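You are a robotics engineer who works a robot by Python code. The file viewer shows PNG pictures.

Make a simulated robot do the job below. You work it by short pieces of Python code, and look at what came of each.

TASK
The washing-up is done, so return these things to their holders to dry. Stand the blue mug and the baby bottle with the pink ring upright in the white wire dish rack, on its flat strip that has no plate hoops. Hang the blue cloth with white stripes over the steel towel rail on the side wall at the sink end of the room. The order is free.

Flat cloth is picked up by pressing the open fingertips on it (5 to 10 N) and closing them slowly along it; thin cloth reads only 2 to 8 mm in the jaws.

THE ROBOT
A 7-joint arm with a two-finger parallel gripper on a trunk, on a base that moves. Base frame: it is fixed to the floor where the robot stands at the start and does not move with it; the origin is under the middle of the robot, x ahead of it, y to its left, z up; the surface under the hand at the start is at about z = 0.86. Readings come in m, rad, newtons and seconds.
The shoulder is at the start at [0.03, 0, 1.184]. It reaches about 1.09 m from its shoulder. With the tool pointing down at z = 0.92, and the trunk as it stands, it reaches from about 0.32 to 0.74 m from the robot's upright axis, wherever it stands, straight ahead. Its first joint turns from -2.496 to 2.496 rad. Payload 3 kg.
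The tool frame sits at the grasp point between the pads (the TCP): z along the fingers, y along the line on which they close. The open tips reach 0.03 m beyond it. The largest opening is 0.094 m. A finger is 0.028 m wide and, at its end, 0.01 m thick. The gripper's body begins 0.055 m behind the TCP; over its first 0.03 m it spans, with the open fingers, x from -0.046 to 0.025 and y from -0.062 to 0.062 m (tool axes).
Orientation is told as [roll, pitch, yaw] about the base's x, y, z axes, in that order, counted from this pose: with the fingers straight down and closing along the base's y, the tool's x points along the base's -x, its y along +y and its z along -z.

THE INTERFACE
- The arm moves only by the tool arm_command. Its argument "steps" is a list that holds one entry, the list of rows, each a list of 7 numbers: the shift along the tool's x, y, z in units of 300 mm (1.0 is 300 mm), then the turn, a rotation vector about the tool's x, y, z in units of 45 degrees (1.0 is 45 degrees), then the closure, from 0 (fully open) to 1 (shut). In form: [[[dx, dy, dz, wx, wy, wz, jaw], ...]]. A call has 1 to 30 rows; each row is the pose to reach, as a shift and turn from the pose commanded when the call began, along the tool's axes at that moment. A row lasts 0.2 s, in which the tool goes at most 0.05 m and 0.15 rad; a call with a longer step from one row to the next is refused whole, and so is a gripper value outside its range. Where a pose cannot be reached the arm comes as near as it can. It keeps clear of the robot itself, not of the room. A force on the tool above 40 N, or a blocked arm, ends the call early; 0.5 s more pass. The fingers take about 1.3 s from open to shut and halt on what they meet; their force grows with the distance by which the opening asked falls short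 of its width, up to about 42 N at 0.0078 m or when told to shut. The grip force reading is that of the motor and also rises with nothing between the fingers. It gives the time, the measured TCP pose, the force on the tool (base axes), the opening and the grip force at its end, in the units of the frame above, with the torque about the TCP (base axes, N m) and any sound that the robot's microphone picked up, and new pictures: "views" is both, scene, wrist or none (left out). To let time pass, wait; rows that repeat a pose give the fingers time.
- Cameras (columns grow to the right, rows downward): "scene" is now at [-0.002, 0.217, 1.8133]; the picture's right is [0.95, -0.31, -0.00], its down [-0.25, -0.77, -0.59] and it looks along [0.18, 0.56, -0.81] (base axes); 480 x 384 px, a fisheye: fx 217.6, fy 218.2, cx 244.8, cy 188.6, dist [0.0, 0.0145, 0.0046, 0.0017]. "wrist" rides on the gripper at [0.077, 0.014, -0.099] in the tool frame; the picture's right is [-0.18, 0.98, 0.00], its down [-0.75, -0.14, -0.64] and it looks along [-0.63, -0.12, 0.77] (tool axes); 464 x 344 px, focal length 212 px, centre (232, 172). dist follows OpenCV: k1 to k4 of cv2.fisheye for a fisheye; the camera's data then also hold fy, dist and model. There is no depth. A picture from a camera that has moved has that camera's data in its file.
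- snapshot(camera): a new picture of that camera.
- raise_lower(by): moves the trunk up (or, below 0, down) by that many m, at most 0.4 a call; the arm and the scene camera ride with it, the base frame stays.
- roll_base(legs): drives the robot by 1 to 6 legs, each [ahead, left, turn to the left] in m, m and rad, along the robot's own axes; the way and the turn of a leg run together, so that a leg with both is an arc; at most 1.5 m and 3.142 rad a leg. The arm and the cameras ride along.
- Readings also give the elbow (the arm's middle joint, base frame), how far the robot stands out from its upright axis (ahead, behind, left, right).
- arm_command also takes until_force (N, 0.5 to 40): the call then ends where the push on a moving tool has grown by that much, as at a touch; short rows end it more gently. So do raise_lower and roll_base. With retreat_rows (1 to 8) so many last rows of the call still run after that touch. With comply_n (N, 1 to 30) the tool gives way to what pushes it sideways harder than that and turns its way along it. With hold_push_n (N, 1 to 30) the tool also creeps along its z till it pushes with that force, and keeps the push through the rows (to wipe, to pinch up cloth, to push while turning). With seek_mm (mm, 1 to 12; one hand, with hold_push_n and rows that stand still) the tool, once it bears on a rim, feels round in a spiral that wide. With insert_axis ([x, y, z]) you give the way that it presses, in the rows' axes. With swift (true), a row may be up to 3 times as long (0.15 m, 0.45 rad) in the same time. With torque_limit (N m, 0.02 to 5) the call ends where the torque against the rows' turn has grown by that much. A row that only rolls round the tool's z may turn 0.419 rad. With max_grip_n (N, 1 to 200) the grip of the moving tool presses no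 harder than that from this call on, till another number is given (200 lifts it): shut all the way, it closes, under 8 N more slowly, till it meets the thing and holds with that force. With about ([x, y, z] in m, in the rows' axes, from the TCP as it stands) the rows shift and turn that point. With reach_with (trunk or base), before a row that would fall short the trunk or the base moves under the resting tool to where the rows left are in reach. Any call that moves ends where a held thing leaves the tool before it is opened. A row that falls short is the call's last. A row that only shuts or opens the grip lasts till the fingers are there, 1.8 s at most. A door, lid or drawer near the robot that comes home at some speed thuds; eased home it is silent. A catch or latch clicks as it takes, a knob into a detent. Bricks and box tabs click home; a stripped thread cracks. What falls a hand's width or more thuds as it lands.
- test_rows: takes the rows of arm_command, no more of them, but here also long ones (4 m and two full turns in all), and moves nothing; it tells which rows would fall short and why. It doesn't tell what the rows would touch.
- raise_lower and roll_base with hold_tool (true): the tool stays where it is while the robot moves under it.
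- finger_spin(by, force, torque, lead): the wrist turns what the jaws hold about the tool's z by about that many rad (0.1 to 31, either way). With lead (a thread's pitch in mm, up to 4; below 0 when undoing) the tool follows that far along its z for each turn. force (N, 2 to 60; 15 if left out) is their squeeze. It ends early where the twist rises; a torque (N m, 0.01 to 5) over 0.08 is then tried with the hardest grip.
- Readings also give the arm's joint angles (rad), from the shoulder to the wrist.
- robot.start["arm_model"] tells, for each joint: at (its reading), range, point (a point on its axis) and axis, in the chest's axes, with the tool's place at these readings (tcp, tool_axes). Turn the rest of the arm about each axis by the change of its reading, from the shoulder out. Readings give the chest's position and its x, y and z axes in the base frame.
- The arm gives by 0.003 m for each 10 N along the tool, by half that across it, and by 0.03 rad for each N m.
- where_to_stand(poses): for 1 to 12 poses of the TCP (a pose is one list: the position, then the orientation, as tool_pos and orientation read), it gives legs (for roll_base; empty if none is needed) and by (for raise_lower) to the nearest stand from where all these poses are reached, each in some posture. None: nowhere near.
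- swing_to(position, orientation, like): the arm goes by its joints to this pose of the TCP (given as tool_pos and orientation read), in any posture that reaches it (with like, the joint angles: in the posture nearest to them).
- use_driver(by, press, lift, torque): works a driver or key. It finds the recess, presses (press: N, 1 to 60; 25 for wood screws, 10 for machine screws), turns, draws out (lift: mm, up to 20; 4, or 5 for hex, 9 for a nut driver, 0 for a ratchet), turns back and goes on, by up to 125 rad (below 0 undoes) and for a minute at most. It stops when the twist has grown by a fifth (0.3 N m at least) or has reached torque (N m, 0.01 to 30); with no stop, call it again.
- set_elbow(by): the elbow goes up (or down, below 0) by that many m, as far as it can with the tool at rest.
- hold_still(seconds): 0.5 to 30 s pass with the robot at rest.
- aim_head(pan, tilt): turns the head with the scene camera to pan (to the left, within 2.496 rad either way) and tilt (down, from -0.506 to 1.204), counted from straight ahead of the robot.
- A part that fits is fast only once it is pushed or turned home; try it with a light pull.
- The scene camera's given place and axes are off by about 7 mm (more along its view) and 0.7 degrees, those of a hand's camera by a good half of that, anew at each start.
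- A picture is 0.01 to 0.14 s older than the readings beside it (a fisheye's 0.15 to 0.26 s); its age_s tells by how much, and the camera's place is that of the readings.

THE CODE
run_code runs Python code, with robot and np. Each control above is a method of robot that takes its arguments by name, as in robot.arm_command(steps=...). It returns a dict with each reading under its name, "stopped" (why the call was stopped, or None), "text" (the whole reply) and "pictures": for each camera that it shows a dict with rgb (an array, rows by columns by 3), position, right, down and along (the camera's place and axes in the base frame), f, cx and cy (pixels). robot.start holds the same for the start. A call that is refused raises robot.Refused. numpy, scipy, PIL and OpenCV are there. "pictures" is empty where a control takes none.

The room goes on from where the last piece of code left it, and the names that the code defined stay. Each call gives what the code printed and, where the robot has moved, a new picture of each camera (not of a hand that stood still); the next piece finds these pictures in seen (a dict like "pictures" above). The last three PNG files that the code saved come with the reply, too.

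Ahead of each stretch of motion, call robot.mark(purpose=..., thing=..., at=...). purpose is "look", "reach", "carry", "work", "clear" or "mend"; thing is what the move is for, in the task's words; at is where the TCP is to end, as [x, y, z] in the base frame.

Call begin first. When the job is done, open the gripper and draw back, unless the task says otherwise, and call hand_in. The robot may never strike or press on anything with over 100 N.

Request:
begin()

```text
The code runs in /workdir/runs/start0.
t: 0.0
tool_pos: [0.5056, 0.1268, 1.3308]
orientation: [-0.002, 0.001, 0.001]
wrist_force: [-0.8, -0.6, -0.5]
ft_torque: [0.02, -0.04, 0.04]
width: 0.0938
finger_force: 0.0
joint angles: [-0.264, 0.136, 0.007, 0.363, -0.012, 0.426, 0.262]
elbow: [0.307, 0.0711, 1.6727]
trunk travel left (down, up): [-0.275, 0.115]
robot x, y, heading: [-0.0006, 0.0001, -0.002]
stands out: [0.569, 0.283, 0.261, 0.256]
chest position: [0.0036, 0.0017, 1.2672]
chest axes: [[1.0, 0.0, -0.002], [0.0, 1.0, -0.0014], [0.002, 0.0014, 1.0]]
head pan, tilt: [1.255, 0.935]
at 0 s; pictures: scene, wrist
```

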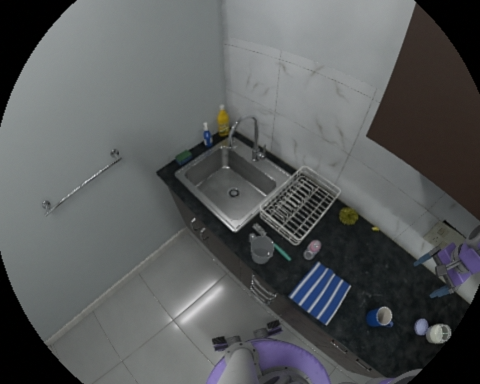

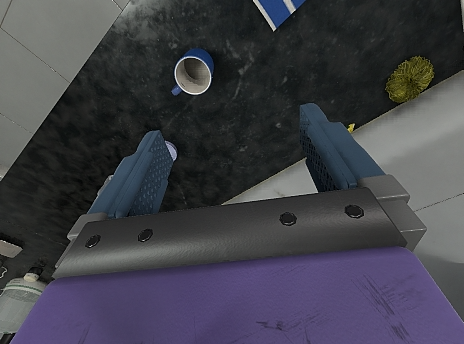

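```python
from PIL import Image
import cv2
print(robot.start.keys())
for k,v in robot.start.items():
    if k not in('pictures','text'): print(k,v)
for k,p in robot.start['pictures'].items():
    print(k,{a:b for a,b in p.items() if a!='rgb'})
def save(p,name,box=None,s=3):
    im=Image.fromarray(p['rgb'])
    if box: im=im.crop(box)
    im=im.resize((im.width*s,im.height*s),Image.BICUBIC); im.save(name)
S0=robot.start['pictures']['scene'];W0=robot.start['pictures']['wrist']
save(S0,'a.png');save(S0,'b.png',(230,150,470,360),5);save(W0,'c.png')
```

```text
dict_keys(['stopped', 'text', 't', 'tool_pos', 'orientation', 'wrist_force', 'ft_torque', 'width', 'finger_force', 'joint angles', 'elbow', 'trunk travel left (down, up)', 'robot x, y, heading', 'stands out', 'chest position', 'chest axes', 'head pan, tilt', 'pictures', 'arm_model'])
stopped None
t 0.0
tool_pos [0.5056, 0.1268, 1.3308]
orientation [-0.002, 0.001, 0.001]
wrist_force [-0.8, -0.6, -0.5]
ft_torque [0.02, -0.04, 0.04]
width 0.0938
finger_force 0.0
joint angles [-0.264, 0.136, 0.007, 0.363, -0.012, 0.426, 0.262]
elbow [0.307, 0.0711, 1.6727]
trunk travel left (down, up) [-0.275, 0.115]
robot x, y, heading [-0.0006, 0.0001, -0.002]
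stands out [0.569, 0.283, 0.261, 0.256]
chest position [0.0036, 0.0017, 1.2672]
chest axes [[1.0, 0.0, -0.002], [0.0, 1.0, -0.0014], [0.002, 0.0014, 1.0]]
head pan, tilt [1.255, 0.935]
arm_model {'at': [-0.26389, 0.13579, 0.00646, 0.36338, -0.01239, 0.42656, 0.26232], 'range': [[-2.46091, 2.46091], [-0.41888, 0.64577], [-0.62832, 0.62832], [-0.29671, 0.64577], [-2.86234, 2.86234], [-0.68068, 0.68068], [-3.00197, 3.00197]], 'point': [[0.0276, -0.0016, -0.0841], [0.0537, 0.0053, 0.1342], [0.1057, 0.0188, 0.2595], [0.3034, 0.0692, 0.4053], [0.3665, 0.0862, 0.386], [0.5001, 0.1221, 0.262], [0.5002, 0.1222, 0.202]], 'axis': [[0.002, 0.0014, -1.0], [-0.7826, 2.8961, 0.0023], [1.7743, 0.4801, -0.7882], [-1.0237, 3.8665, 0.0507], [0.926, 0.2489, -0.284], [-0.7779, 2.8974, 0.0026], [0.003, 0.0017, -1.0]], 'slides': [False, False, False, False, False, False, False], 'tcp': [0.5006, 0.1225, 0.067], 'tool_axes': [[-1.0, -0.0001, -0.003], [-0.0001, 1.0, 0.0017], [0.003, 0.0017, -1.0]]}
scene {'position': array([-0.002 ,  0.217 ,  1.8133]), 'right': array([ 0.9506, -0.3104, -0.0015]), 'down': array([-0.251 , -0.7659, -0.5919]), 'along': array([ 0.1825,  0.563 , -0.806 ]), 'f': 217.6, 'cx': 244.8, 'cy': 188.6, 'fy': 218.2, 'dist': array([0.    , 0.0145, 0.0046, 0.0017]), 'model': 'fisheye', 'age_s': 0.233}
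wrist {'position': array([0.4282, 0.14  , 1.4316]), 'right': array([ 1.855e-01,  9.826e-01, -9.000e-04]), 'down': array([ 0.7542, -0.1418,  0.6411]), 'along': array([ 0.6299, -0.1196, -0.7675]), 'f': 211.5, 'cx': 232.0, 'cy': 172.0, 'age_s': 0.033}
at 0 s; pictures: a.png, b.png, c.png
```

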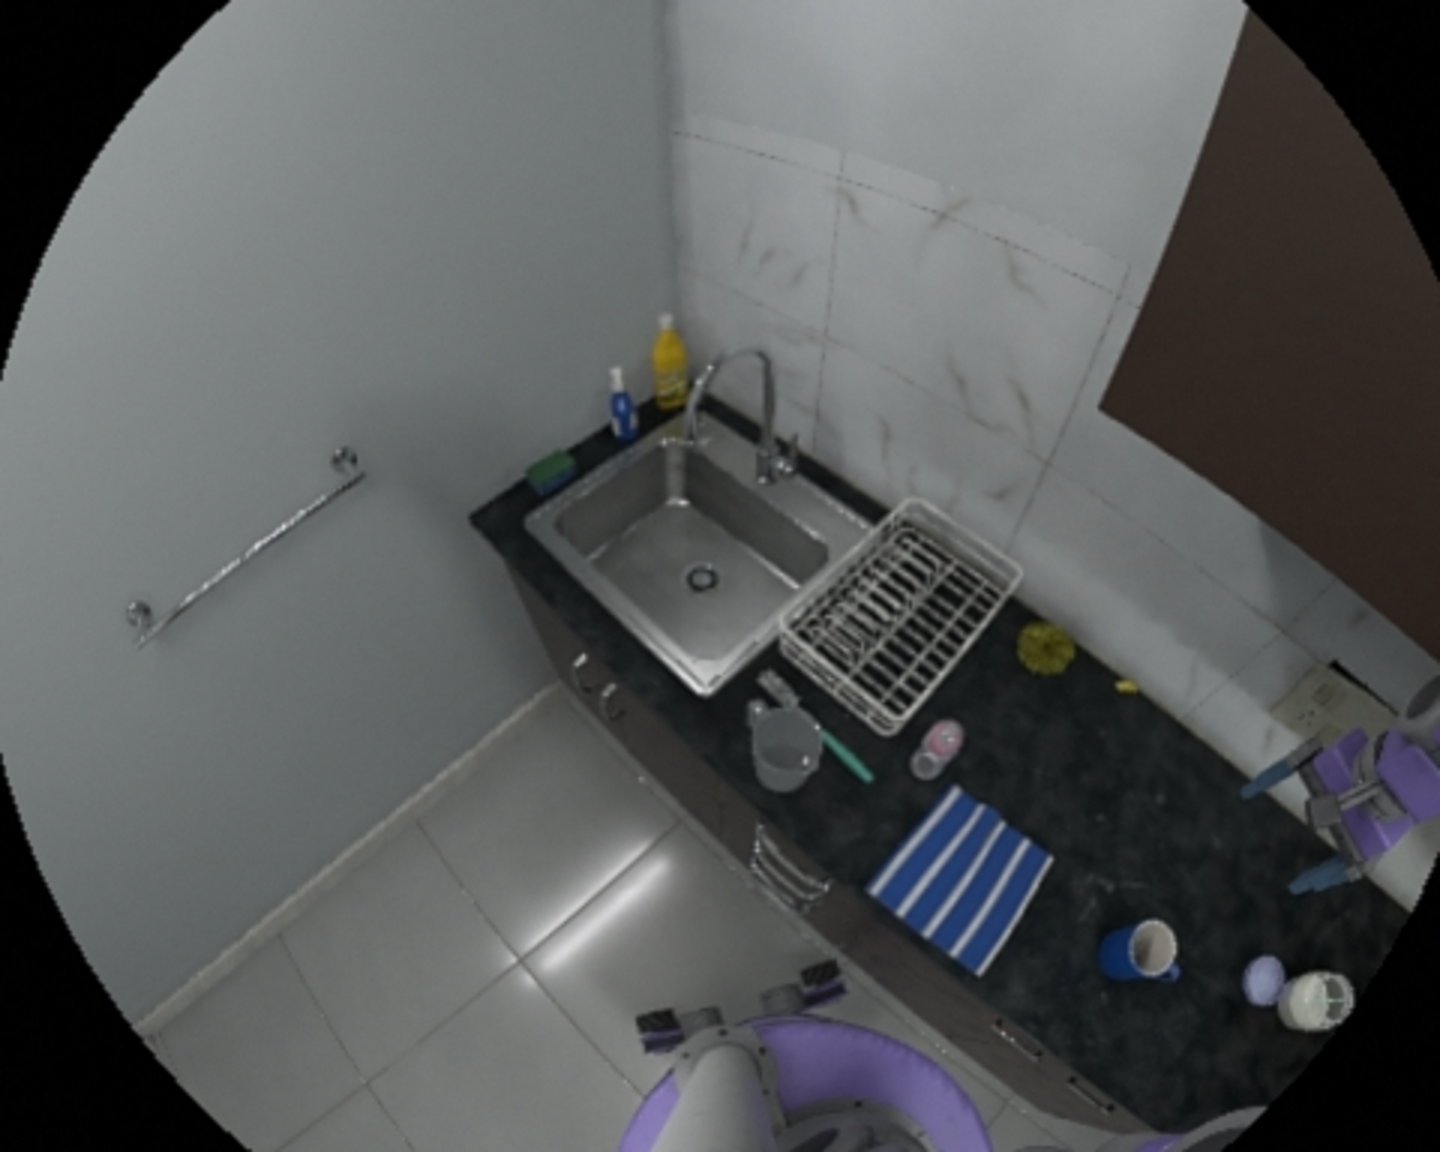

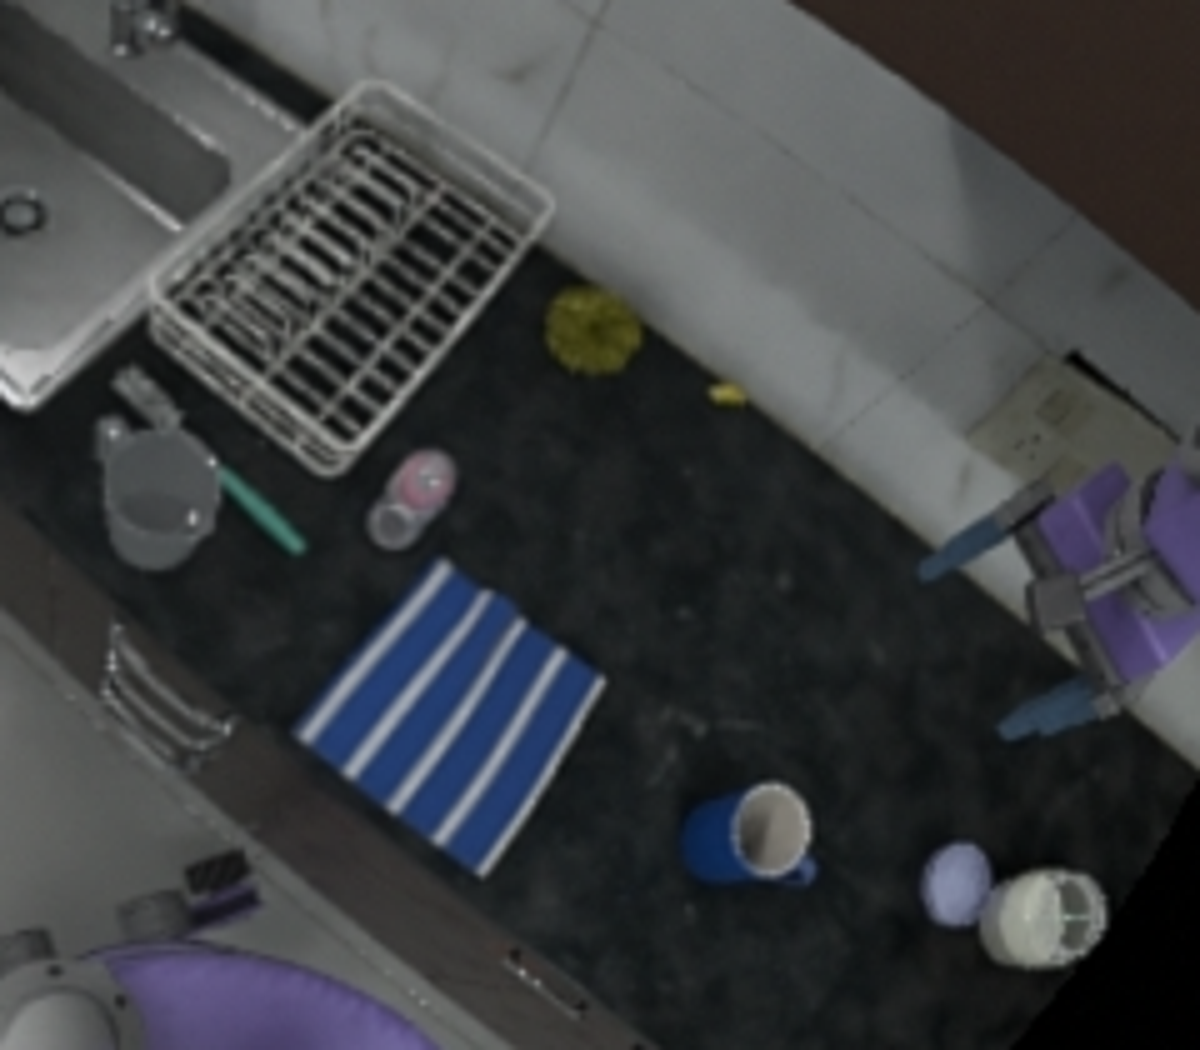

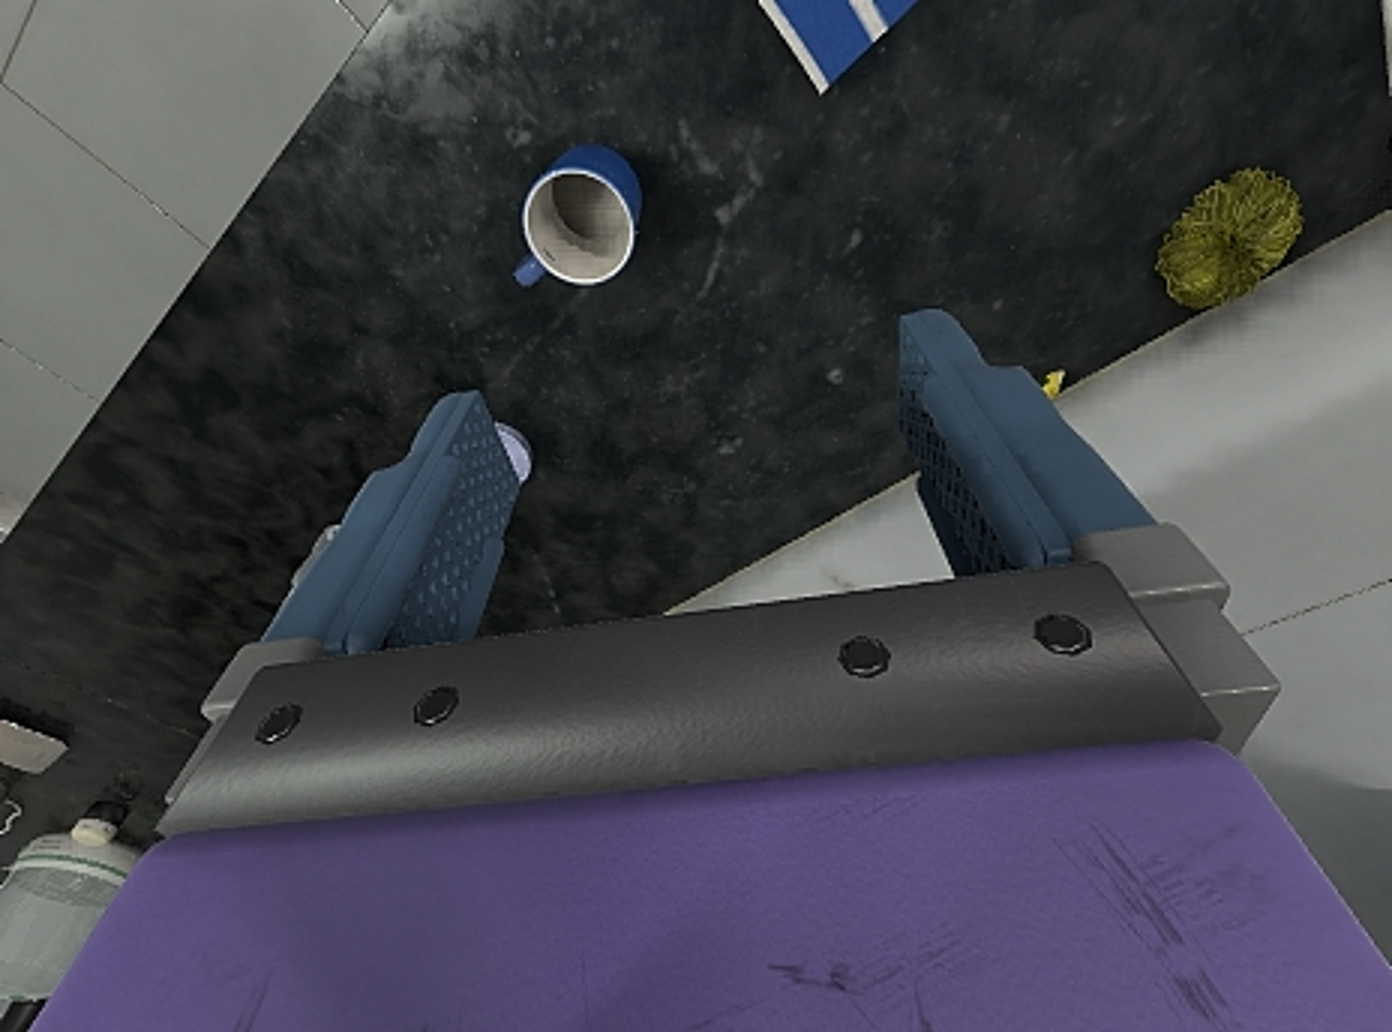

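```python
from PIL import ImageDraw
from scipy.spatial.transform import Rotation as Rot
def proj(p,P):
    P=np.asarray(P,float); d=P-p['position']
    x=d@p['right'];y=d@p['down'];z=d@p['along']
    if p.get('model')=='fisheye':
        r=np.hypot(x,y);th=np.arctan2(r,z);k=p['dist']
        td=th*(1+k[0]*th**2+k[1]*th**4+k[2]*th**6+k[3]*th**8)
        s=td/np.maximum(r,1e-9)
        return np.stack([p['cx']+p['f']*x*s,p['cy']+p['fy']*y*s],-1)
    z=np.where(z>1e-4,z,1e-4)
    return np.stack([p['cx']+p['f']*x/z,p['cy']+p['f']*y/z],-1)
def ray(p,u,v):
    if p.get('model')=='fisheye':
        a=(u-p['cx'])/p['f'];b=(v-p['cy'])/p['fy'];td=np.hypot(a,b);k=p['dist'];th=td
        for _ in range(30): th=td/(1+k[0]*th**2+k[1]*th**4+k[2]*th**6+k[3]*th**8)
        d=np.array([a/td*np.sin(th),b/td*np.sin(th),np.cos(th)])
    else:
        d=np.array([(u-p['cx'])/p['f'],(v-p['cy'])/p['f'],1.])
    w=d[0]*p['right']+d[1]*p['down']+d[2]*p['along']
    return w/np.linalg.norm(w)
def onz(p,u,v,z):
    r=ray(p,u,v);return p['position']+r*(z-p['position'][2])/r[2]
def tri(obs):
    A=np.zeros((3,3));b=np.zeros(3)
    for p,u,v in obs:
        r=ray(p,u,v);M=np.eye(3)-np.outer(r,r);A+=M;b+=M@p['position']
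    X=np.linalg.solve(A,b)
    return X,[np.round(proj(p,X)-[u,v],1) for p,u,v in obs]
def ortho(p,name,z,xr,yr,res=0.001,grid=0.1,gain=1.0):
    # image up = +x, left = +y
    xs=np.arange(xr[1],xr[0],-res);ys=np.arange(yr[1],yr[0],-res)
    X,Y=np.meshgrid(xs,ys,indexing='ij')
    uv=proj(p,np.stack([X,Y,np.full_like(X,z)],-1)).astype(np.float32)
    im=cv2.remap(p['rgb'],uv[...,0],uv[...,1],cv2.INTER_CUBIC)
    im=Image.fromarray(np.clip(im*gain,0,255).astype(np.uint8));d=ImageDraw.Draw(im,'RGBA')
    for x in np.arange(np.ceil(xr[0]/grid)*grid,xr[1],grid):
        r=(xr[1]-x)/res;d.line([(0,r),(im.width,r)],fill=(255,255,0,70));d.text((2,r),'x%.2f'%x,fill=(255,255,0,255))
    for y in np.arange(np.ceil(yr[0]/grid)*grid,yr[1],grid):
        c=(yr[1]-y)/res;d.line([(c,0),(c,im.height)],fill=(255,255,0,70));d.text((c,2),'y%.2f'%y,fill=(255,255,0,255))
    im.save(name)
ortho(S0,'a.png',0.86,(-0.5,1.1),(-0.3,1.5),0.0015,gain=1.4)
ortho(W0,'b.png',0.86,(0.1,1.2),(-0.5,0.7),0.001,gain=1.4)
print(tri([(S0,230+605/5,150+681/5),(W0,822/3,94/3)]))
print(tri([(S0,230+772/5,150+830/5),(W0,579/3,226/3)]))
```

```text
(array([0.50199125, 0.21126404, 0.87391859]), [array([-0. , -1.8]), array([-3.8, -0.9])])
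(array([0.54242615, 0.02273779, 0.94963717]), [array([-1.1, -1.9]), array([-4.4,  1. ])])
at 0 s; pictures: a.png, b.png
```

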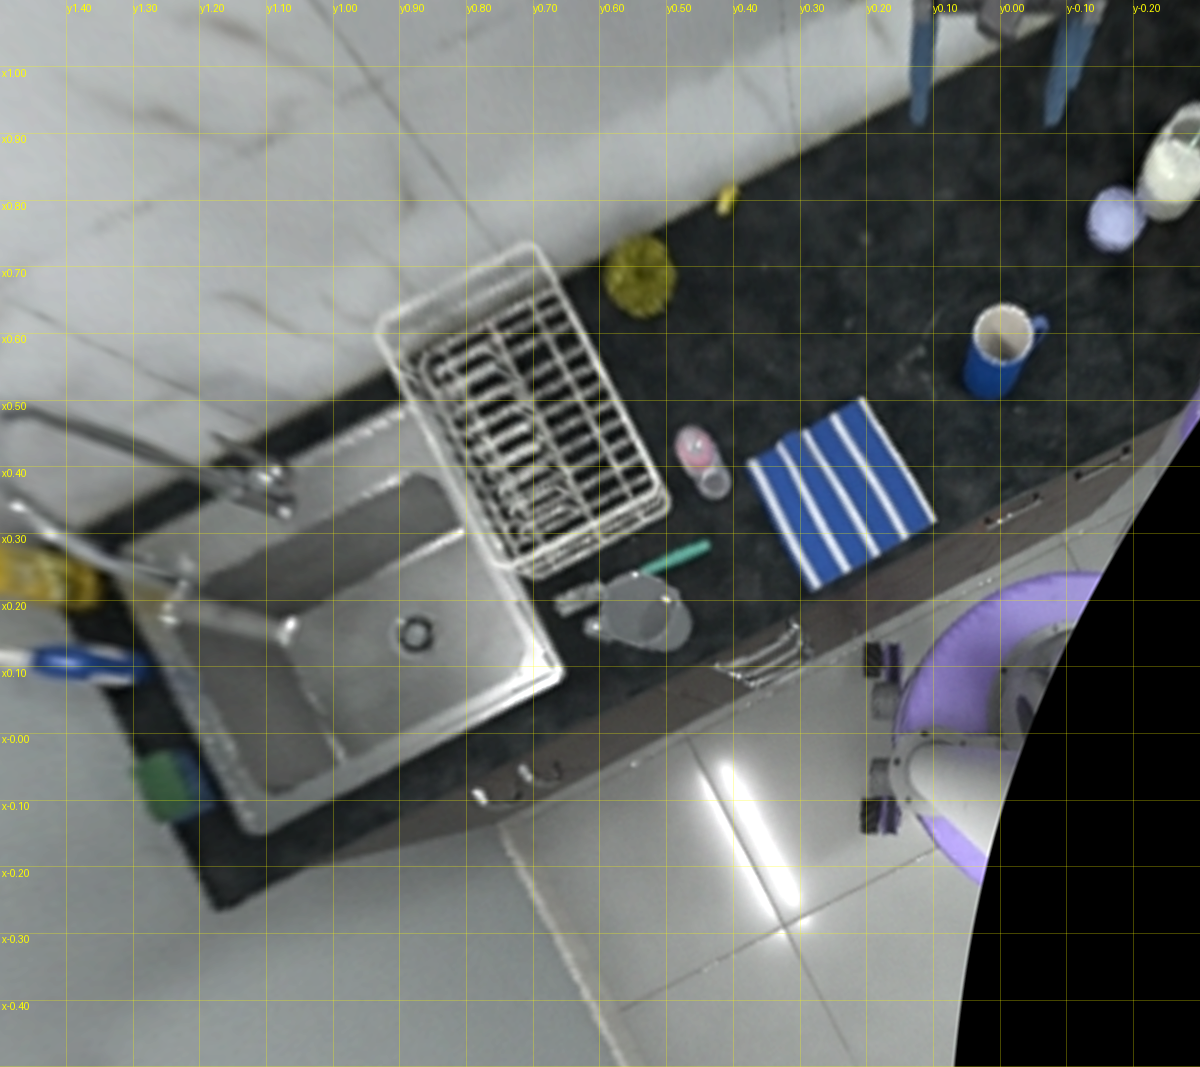

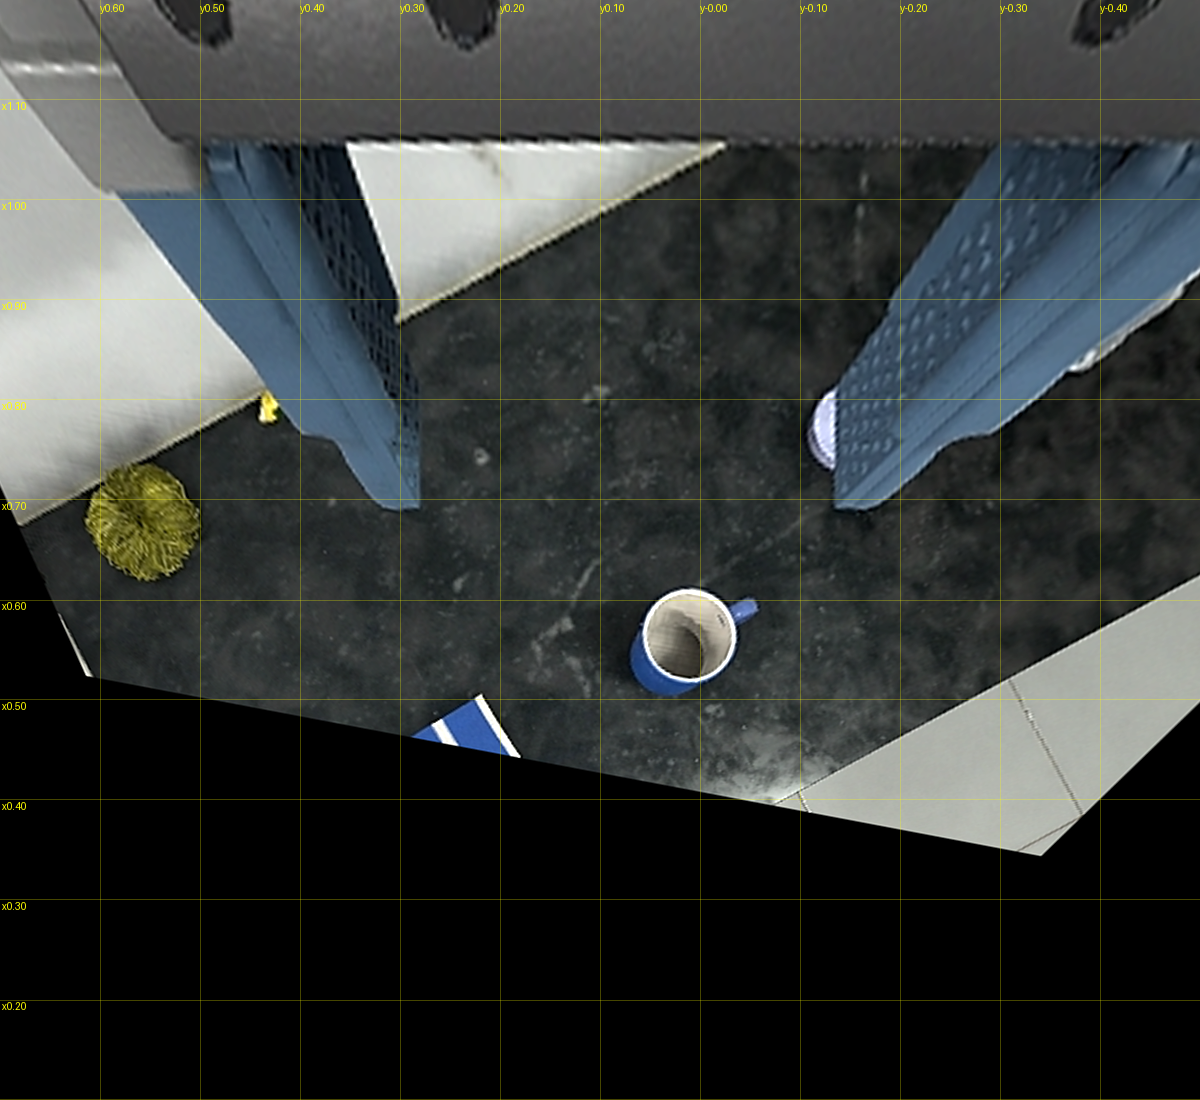

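```python
robot.mark(purpose='look',thing='dish rack, blue mug and baby bottle',at=robot.start['tool_pos'])
r=robot.aim_head(pan=0.55,tilt=0.95)
S1=robot.snapshot(camera='scene')['pictures']['scene']
print(r['text']);print({a:b for a,b in S1.items() if a!='rgb'})
save(S1,'a.png')
ortho(S1,'b.png',0.86,(0.1,1.2),(-0.3,1.0),0.001,gain=1.4)
```

```text
t: 1.5
tool_pos: [0.5053, 0.1265, 1.3303]
orientation: [-0.002, 0.001, 0.001]
wrist_force: [0.1, -0.5, -0.4]
ft_torque: [-0.04, 0.01, 0.0]
width: 0.0938
finger_force: 0.0
joint angles: [-0.264, 0.136, 0.007, 0.363, -0.012, 0.426, 0.262]
elbow: [0.3063, 0.0723, 1.673]
trunk travel left (down, up): [-0.275, 0.115]
robot x, y, heading: [-0.0006, 0.0001, -0.002]
stands out: [0.569, 0.283, 0.262, 0.256]
chest position: [0.0036, 0.0017, 1.2672]
chest axes: [[1.0, 0.0, -0.0021], [0.0, 1.0, -0.0013], [0.0021, 0.0013, 1.0]]
head pan, tilt: [0.548, 0.948]
{'position': array([0.0399, 0.1829, 1.8123]), 'right': array([ 5.215e-01, -8.533e-01,  1.000e-04]), 'down': array([-0.6943, -0.4244, -0.5813]), 'along': array([ 0.496 ,  0.3031, -0.8137]), 'f': 217.6, 'cx': 244.8, 'cy': 188.6, 'fy': 218.2, 'dist': array([0.    , 0.0145, 0.0046, 0.0017]), 'model': 'fisheye', 'age_s': 0.239}
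at 1 s; pictures: scene, wrist, a.png, b.png
```

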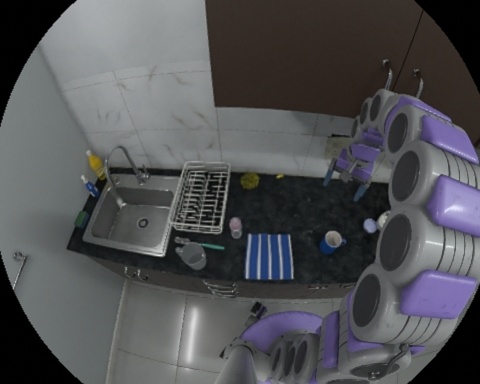

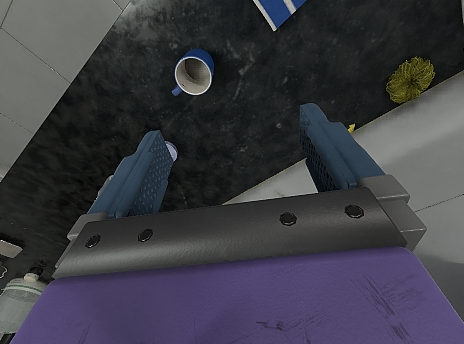

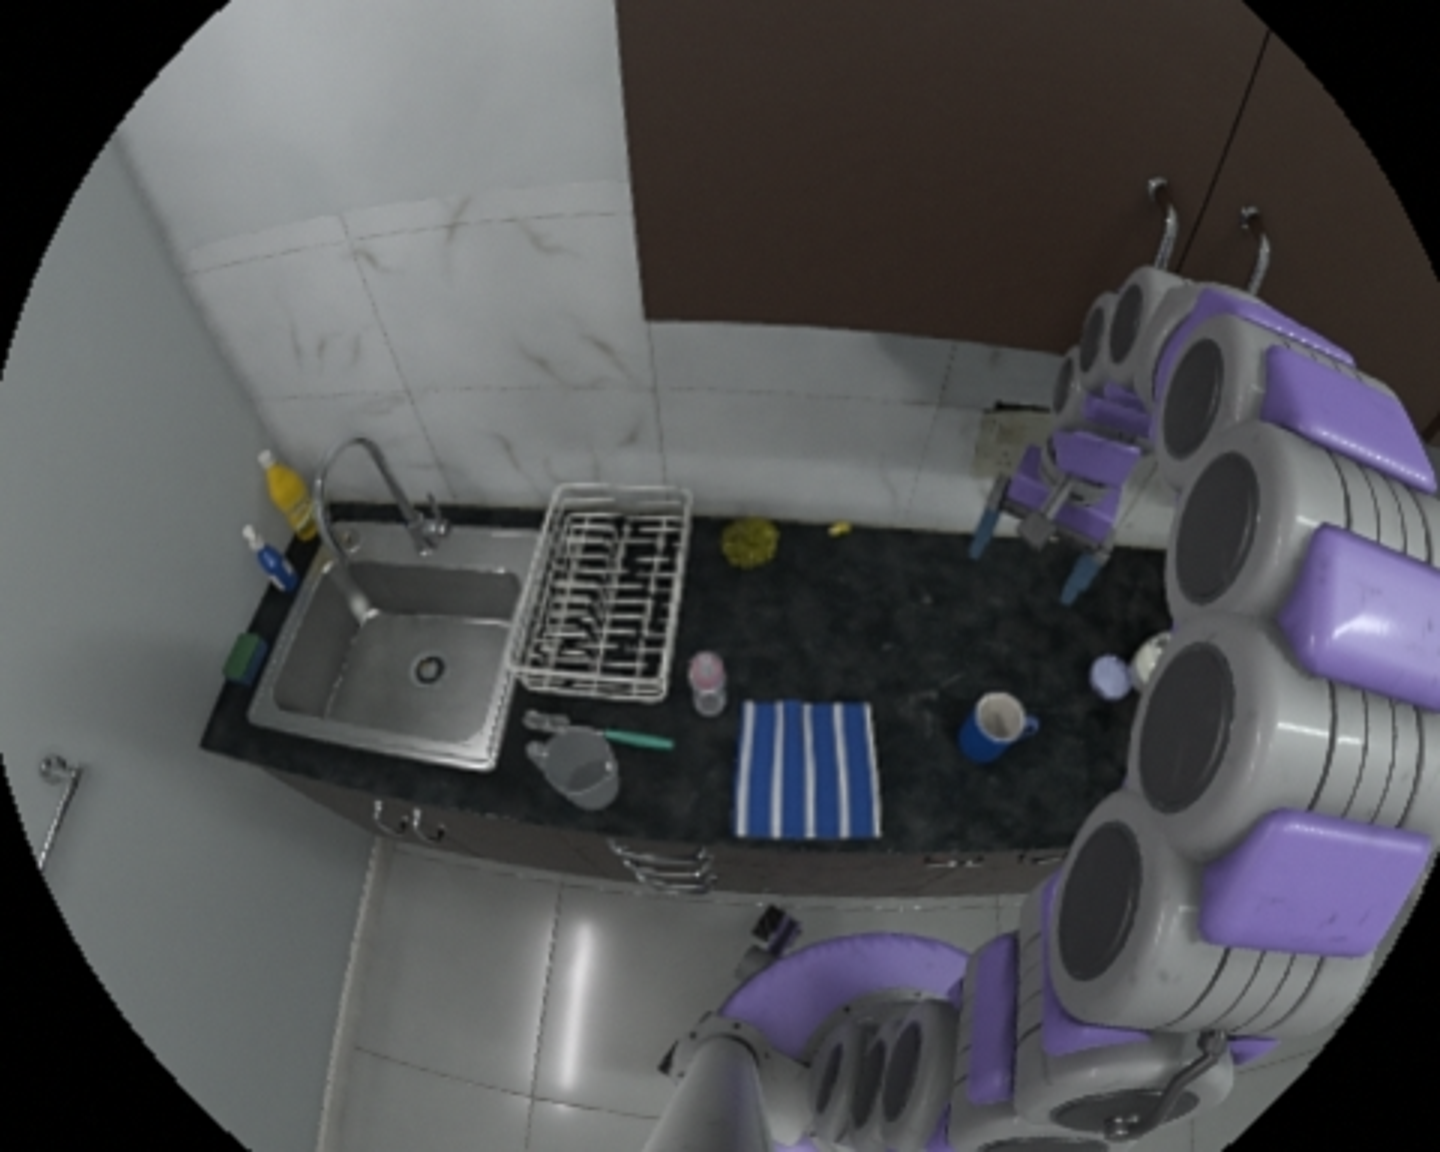

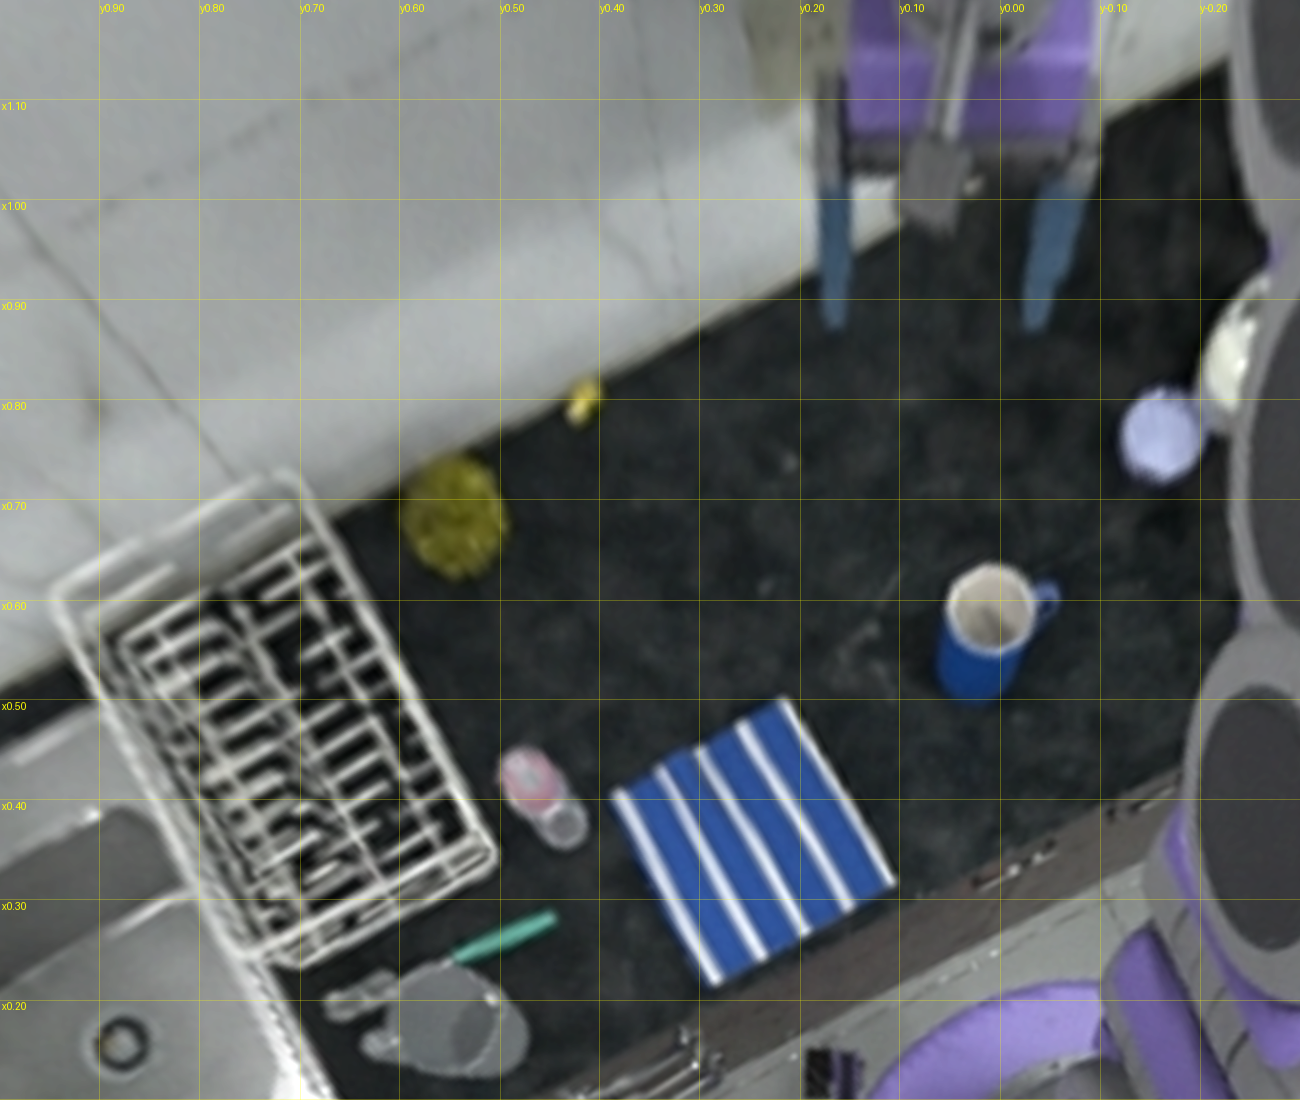

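```python
TH=np.radians(28.4)
U=np.array([np.cos(TH),np.sin(TH),0]);V=np.array([-np.sin(TH),np.cos(TH),0]);Z=np.array([0,0,1.])
M=np.array([U,V,Z])
room=lambda P:np.asarray(P)@M.T
base=lambda *q:np.asarray(q if len(q)==3 else q[0],float)@M
np.set_printoptions(precision=4,suppress=True)
px=lambda a,b,s=3,o=(0,0):(o[0]+(a+.5)/s-.5,o[1]+(b+.5)/s-.5)
X,e=tri([(S0,*px(1100,407)),(S1,*px(645,320))]);print('cab',room(X),e)
for u in(0.55,0.6,0.62,0.65):
    r=ray(S1,*px(645,320));t=(u-S1['position']@U)/(r@U);print(u,room(S1['position']+t*r))
X,e=tri([(S0,*px(343,459)),(S1,*px(54,769))]);print('rail flange',room(X),e)
print('counter corner',room(onz(S0,*px(470,518),.86)),room(onz(S1,*px(201,745),.86)))
print('floor',[room(onz(S0,*px(*q),0)) for q in[(150,1037),(415,822),(558,692)]])
def Rtool(o): return Rot.from_euler('xyz',o).as_matrix()@np.diag([-1,1,-1.])
def ori(R): return Rot.from_matrix(R@np.diag([-1,1,-1.])).as_euler('xyz')
AM=robot.start['arm_model']
def fk(q,cp=np.zeros(3),ca=np.eye(3)):
    pts=np.array(AM['point']+[AM['tcp']]);ax=np.array(AM['axis']);T=np.array(AM['tool_axes'])
    for i in range(7):
        R=Rot.from_rotvec(ax[i]*(q[i]-AM['at'][i])).as_matrix()
        pts[i+1:]=(pts[i+1:]-pts[i])@R.T+pts[i];ax[i+1:]=ax[i+1:]@R.T;T=T@R.T
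    ca=np.array(ca);return pts@ca+cp,(T@ca).T
st=robot.start
print(room(fk(st['joint angles'],st['chest position'],st['chest axes'])[0]))
R=Rtool(st['orientation']);p=np.array(st['tool_pos'])
for s in(-1,1):
    tip=p+R@[0,s*0.052,0.03];print(proj(S0,tip)*3+1,proj(S1,tip)*3+1,proj(W0,p+R@[0,s*0.047,0.03])*3+1)
save(S1,'a.png',(160,150,260,250),10)
save(S0,'b.png',(250,160,350,270),10)
save(S1,'c.png',(310,130,390,210),10)
```

```text
cab [0.5586 0.2364 1.5287] [array([ 0., -0.]), array([-0. ,  0.1])]
0.55 [0.55   0.2345 1.5345]
0.6 [0.6    0.2454 1.502 ]
0.62 [0.62   0.2497 1.4891]
0.65 [0.65   0.2562 1.4696]
rail flange [0.1672 1.1934 1.1312] [array([ 0.3, -0.6]), array([0. , 0.8])]
counter corner [0.3247 1.1532 0.86  ] [0.3345 1.1672 0.86  ]
floor [array([-1.5286,  1.1874,  0.    ]), array([-0.2771,  1.1561,  0.    ]), array([0.3329, 1.1798, 0.    ])]
[[ 0.0273 -0.0148  1.183 ]
 [ 0.0541 -0.0211  1.4013]
 [ 0.1066 -0.0339  1.5264]
 [ 0.3049 -0.0838  1.6716]
 [ 0.3684 -0.0988  1.6522]
 [ 0.5029 -0.1308  1.528 ]
 [ 0.503  -0.1307  1.468 ]
 [ 0.5036 -0.1306  1.333 ]]
[1292.1737  868.2827] [1061.623   586.1537] [515.394 448.541]
[1244.1178  778.3596] [973.1763 543.4546] [905.1634 384.1668]
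at 1 s; pictures: a.png, b.png, c.png
```

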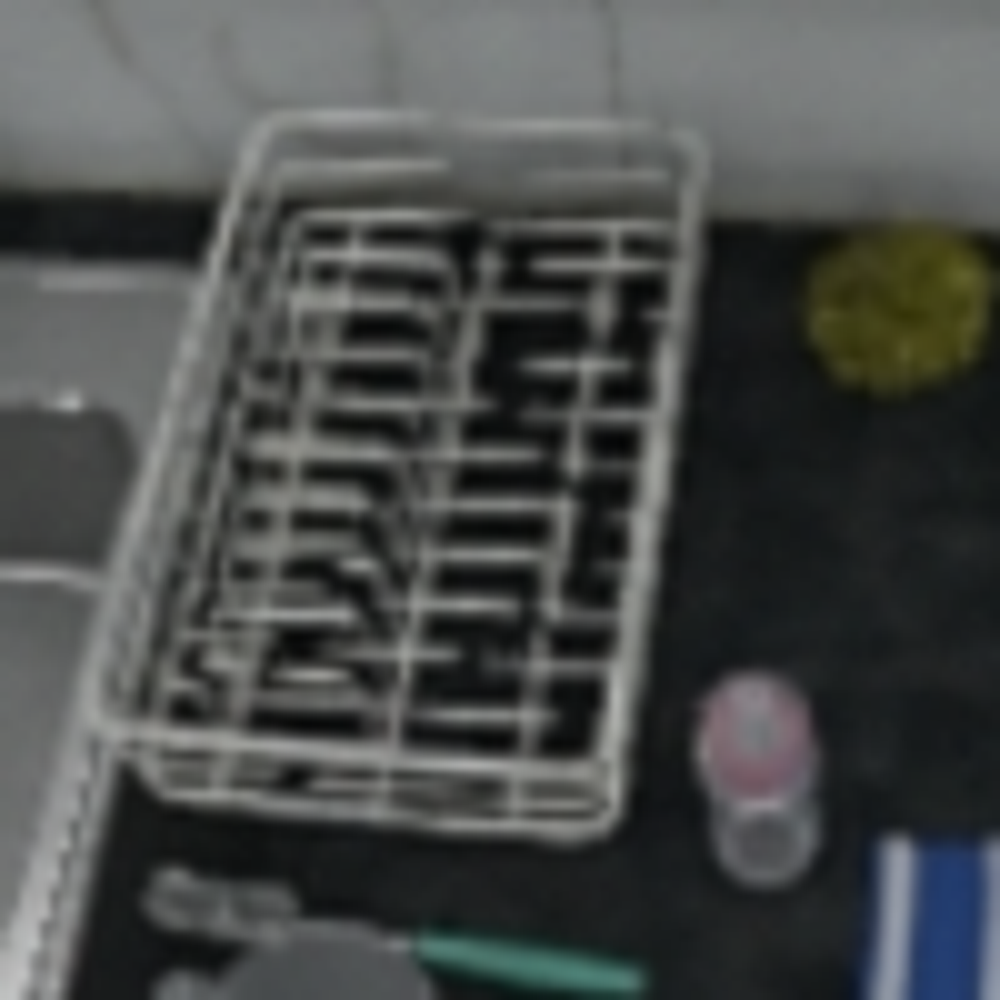

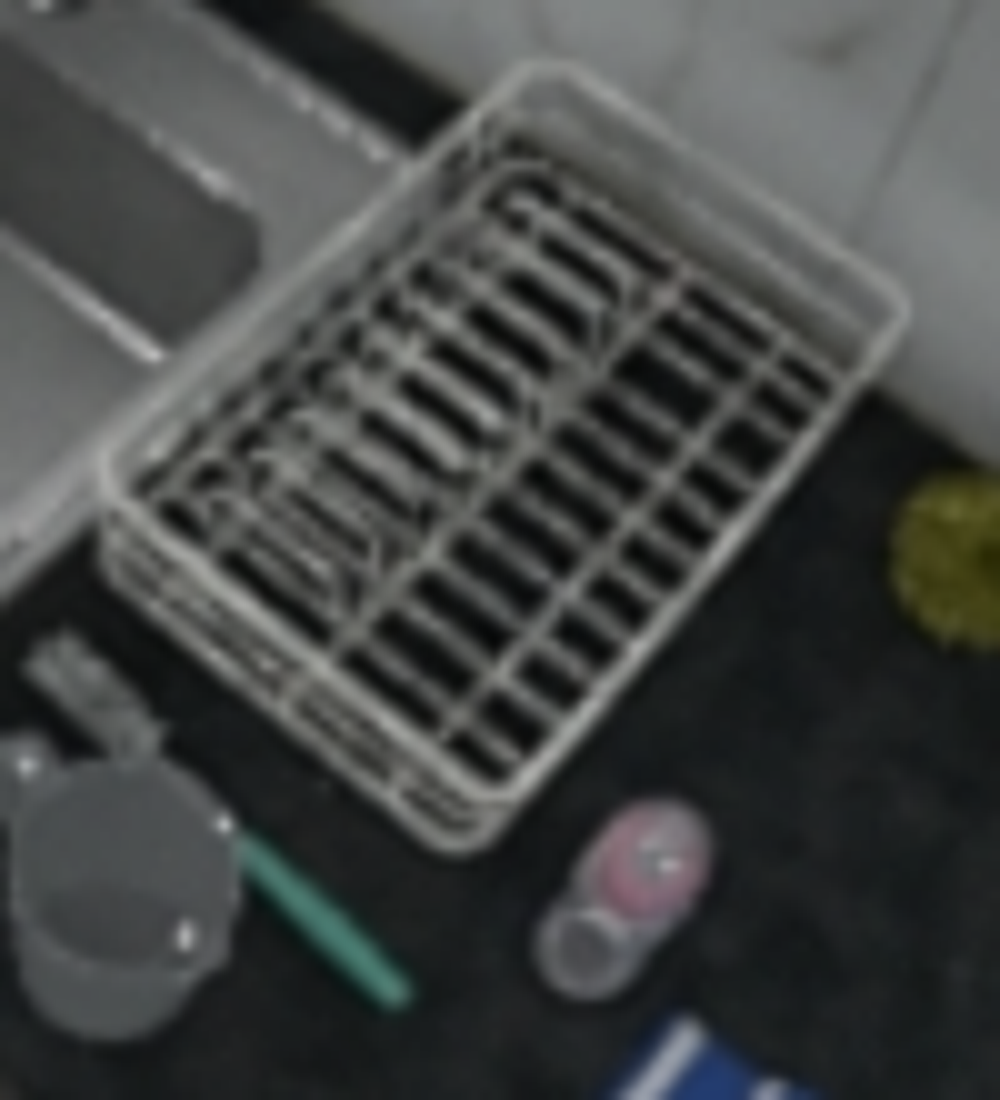

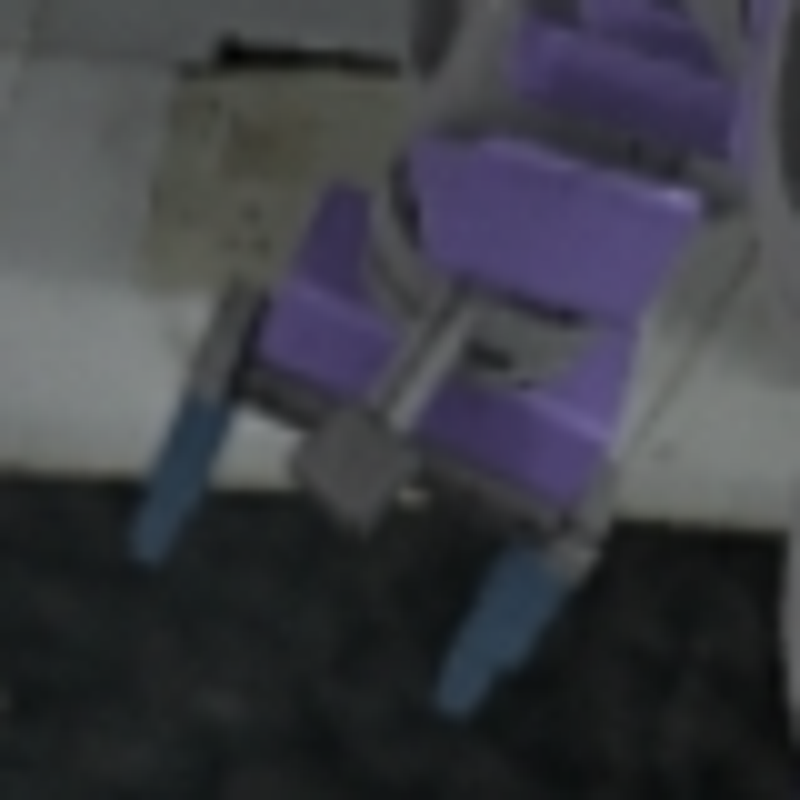

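```python
from scipy.interpolate import PchipInterpolator
from scipy.spatial.transform import Slerp
last=r
def upd(r):
    global last
    last=r;return r
def brief(r):
    print('stop',r['stopped'],'| t',r['t'],'pos',r['tool_pos'],'room',room(r['tool_pos']),'ori',r['orientation'],'F',r['wrist_force'],'w',r['width'],'ff',r['finger_force'],'q',r['joint angles'],'elbow',room(r['elbow']))
    known=('t:','tool_pos','orientation','wrist_force','ft_torque','width','finger_force','joint angles','elbow','trunk travel','robot x','stands out','chest','head pan')
    for l in r['text'].split('\n'):
        if not l.startswith(known): print('  >',l)
def Ry(deg): return Rtool([0,0,np.radians(deg)])
def cur(): return np.array(last['tool_pos']),Rtool(last['orientation'])
def torows(poses):
    p0,R0=cur()
    return [[*map(float,R0.T@(p-p0)/0.3),*map(float,Rot.from_matrix(R0.T@R).as_rotvec()/(np.pi/4)),float(j)] for p,R,j in poses]
def path(wps,j0,step=0.04,rstep=0.12,blend=0.04):
    # wps: (p,R,jaw); rounded corners, eased ends
    p0,R0=cur();P=np.array([p0]+[w[0] for w in wps]);Rs=Rot.from_matrix([R0]+[w[1] for w in wps]);J=[j0]+[w[2] for w in wps]
    d=np.maximum(np.linalg.norm(np.diff(P,axis=0),axis=1)/step,(Rs[:-1].inv()*Rs[1:]).magnitude()/rstep);d=np.maximum(d,1e-3)
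    s=np.r_[0,np.cumsum(d)];L=s[-1];n=max(2,int(np.ceil(L+1.3)))
    w=np.ones(n)
    if n>=4: w[0]=w[-1]=0.5;w[1]=w[-2]=0.85
    t=np.clip(np.cumsum(w)/w.sum()*L,0,L);sl=Slerp(s,Rs);out=[]
    for a in t:
        h=min(blend/step,a,L-a);aa=np.linspace(a-h,a+h,11)
        p=np.array([np.interp(aa,s,P[:,k]).mean() for k in range(3)])
        out.append((p,sl(a).as_matrix(),np.interp(a,s,J)))
    return out
JAW=0.0
def go(wps,step=0.04,rstep=0.12,blend=0.04,**kw):
    global JAW
    ps=path(wps,JAW,step,rstep,blend);assert len(ps)<=30,len(ps)
    r=upd(robot.arm_command(steps=[torows(ps)],**kw));JAW=wps[-1][2];brief(r);return r
for poses in ([[*base(0.78,0.33,0.96),0,0,np.radians(-85)],[*base(0.78,0.33,1.12),0,0,np.radians(-85)]],):
    print(robot.where_to_stand(poses=[[float(a) for a in p] for p in poses])['text'])
print(robot.test_rows(steps=[torows([(np.array([0.541,0.032,1.03]),Ry(-25),0),(np.array([0.541,0.032,0.94]),Ry(-25),0),(base(0.7,0,1.12),Ry(-85),0),(base(0.76,0,1.12),Ry(-85),0),(base(0.8,0,1.12),Ry(-85),0),(base(0.84,0,1.12),Ry(-85),0),(base(0.8,0,1.06),Ry(-85),0),(base(0.8,0,0.96),Ry(-85),0),(base(0.76,0,0.96),Ry(-85),0)])])['text'])
for nm,S,o,rim,fl in(('S1',S1,(160,150),[(262,115),(708,135),(612,778),(85,727)],[(298,213),(None,None),(612,838),(140,790)]),('S0',S0,(250,160),[(545,52),(915,305),(490,815),(92,478)],[(525,150),(None,None),(455,862),(95,565)])):
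    for z in(0.95,0.97):print(nm,z,[room(onz(S,*px(a,b,10,o),z))[:2] for a,b in rim])
    print(nm,'floor',[room(onz(S,*px(a,b,10,o),0.875))[:2] for a,b in fl if a])
```

```text
legs: [[0.0, 0.15, 0.0], [0.0, 0.0, 0.524]]
by: 0.0
Traceback (most recent call last):
  File "code5", line 38, in <module>
    print(robot.test_rows(steps=[torows([(np.array([0.541,0.032,1.03]),Ry(-25),0),(np.array([0.541,0.032,0.94]),Ry(-25),0),(base(0.7,0,1.12),Ry(-85),0),(base(0.76,0,1.12),Ry(-85),0),(base(0.8,0,1.12),Ry(-85),0),(base(0.84,0,1.12),Ry(-85),0),(base(0.8,0,1.06),Ry(-85),0),(base(0.8,0,0.96),Ry(-85),0),(base(0.76,0,0.96),Ry(-85),0)])])['text'])
                                 ~~~~~~^^^^^^^^^^^^^^^^^^^^^^^^^^^^^^^^^^^^^^^^^^^^^^^^^^^^^^^^^^^^^^^^^^^^^^^^^^^^^^^^^^^^^^^^^^^^^^^^^^^^^^^^^^^^^^^^^^^^^^^^^^^^^^^^^^^^^^^^^^^^^^^^^^^^^^^^^^^^^^^^^^^^^^^^^^^^^^^^^^^^^^^^^^^^^^^^^^^^^^^^^^^^^^^^^^^^^^^^^^^^^^^^^^^^^^^^^^^^^^^^^^^^^^^^^^^^^^^^^^^^^^^^^^^^^^^^^^^^^^^^^^^^^^^^^^^
  File "code5", line 16, in torows
    p0,R0=cur()
          ~~~^^
  File "code5", line 14, in cur
    def cur(): return np.array(last['tool_pos']),Rtool(last['orientation'])
                               ~~~~^^^^^^^^^^^^
IndexError: only integers, slices (`:`), ellipsis (`...`), numpy.newaxis (`None`) and integer or boolean arrays are valid indices
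at 1 s; pictures: scene, wrist
```

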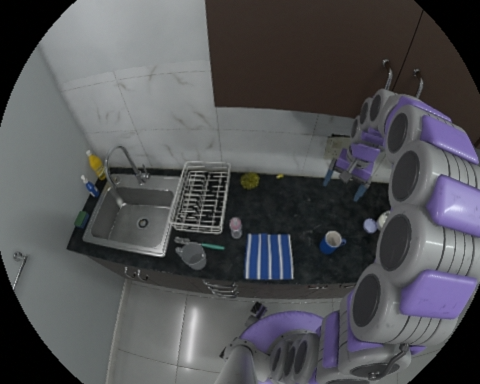

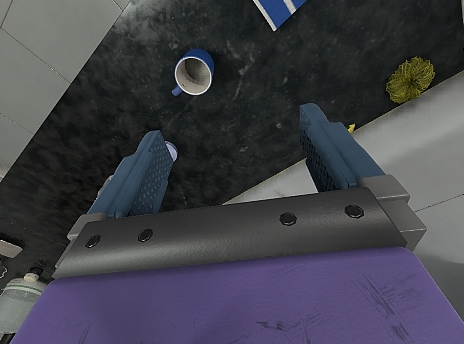

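```python
sn=robot.snapshot(camera='wrist');print(sn.keys())
last=dict(robot.start)
print(robot.test_rows(steps=[torows([(np.array([0.541,0.032,1.03]),Ry(-25),0),(np.array([0.541,0.032,0.94]),Ry(-25),0),(base(0.7,0,1.12),Ry(-85),0),(base(0.76,0,1.12),Ry(-85),0),(base(0.8,0,1.12),Ry(-85),0),(base(0.84,0,1.12),Ry(-85),0),(base(0.8,0,1.06),Ry(-85),0),(base(0.76,0,0.96),Ry(-85),0),(base(0.8,0,0.96),Ry(-85),0)])])['text'])
for nm,S,o,rim,fl in(('S1',S1,(160,150),[(262,115),(708,135),(612,778),(85,727)],[(298,213),(None,None),(612,838),(140,790)]),('S0',S0,(250,160),[(545,52),(915,305),(490,815),(92,478)],[(525,150),(None,None),(455,862),(95,565)])):
    for z in(0.95,0.97):print(nm,z,[room(onz(S,*px(a,b,10,o),z))[:2] for a,b in rim])
    print(nm,'floor',[room(onz(S,*px(a,b,10,o),0.875))[:2] for a,b in fl if a])
```

```text
dict_keys(['stopped', 'text', 'taken', 'pictures'])
would fall short: row 5, 6, 7, 8, 9 (row 5: the arm can't take that pose from this posture; short by 0.041 m and 0.0 rad; no clear posture reaches the last pose from here; it does with the base 0.1 m ahead and 0.0 to the left; it does with the tool turned by [0.192, -0.175, 0.0] rad about the base axes; with reach_with the robot looks for a place from which the rows are in reach)
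S1 0.95 [array([0.9065, 0.5107]), array([0.9004, 0.2605]), array([0.524 , 0.2686]), array([0.5295, 0.5164])]
S1 0.97 [array([0.8883, 0.5022]), array([0.8824, 0.2578]), array([0.5147, 0.2657]), array([0.52  , 0.5077])]
S1 floor [array([0.8991, 0.5032]), array([0.5278, 0.2763]), array([0.5335, 0.5122])]
S0 0.95 [array([0.9034, 0.504 ]), array([0.9   , 0.2571]), array([0.5166, 0.267 ]), array([0.5266, 0.508 ])]
S0 0.97 [array([0.8848, 0.4968]), array([0.8815, 0.2555]), array([0.5069, 0.2653]), array([0.5168, 0.5007])]
S0 floor [array([0.8995, 0.4969]), array([0.5225, 0.2718]), array([0.527 , 0.5011])]
at 1 s; pictures: scene, wrist
```

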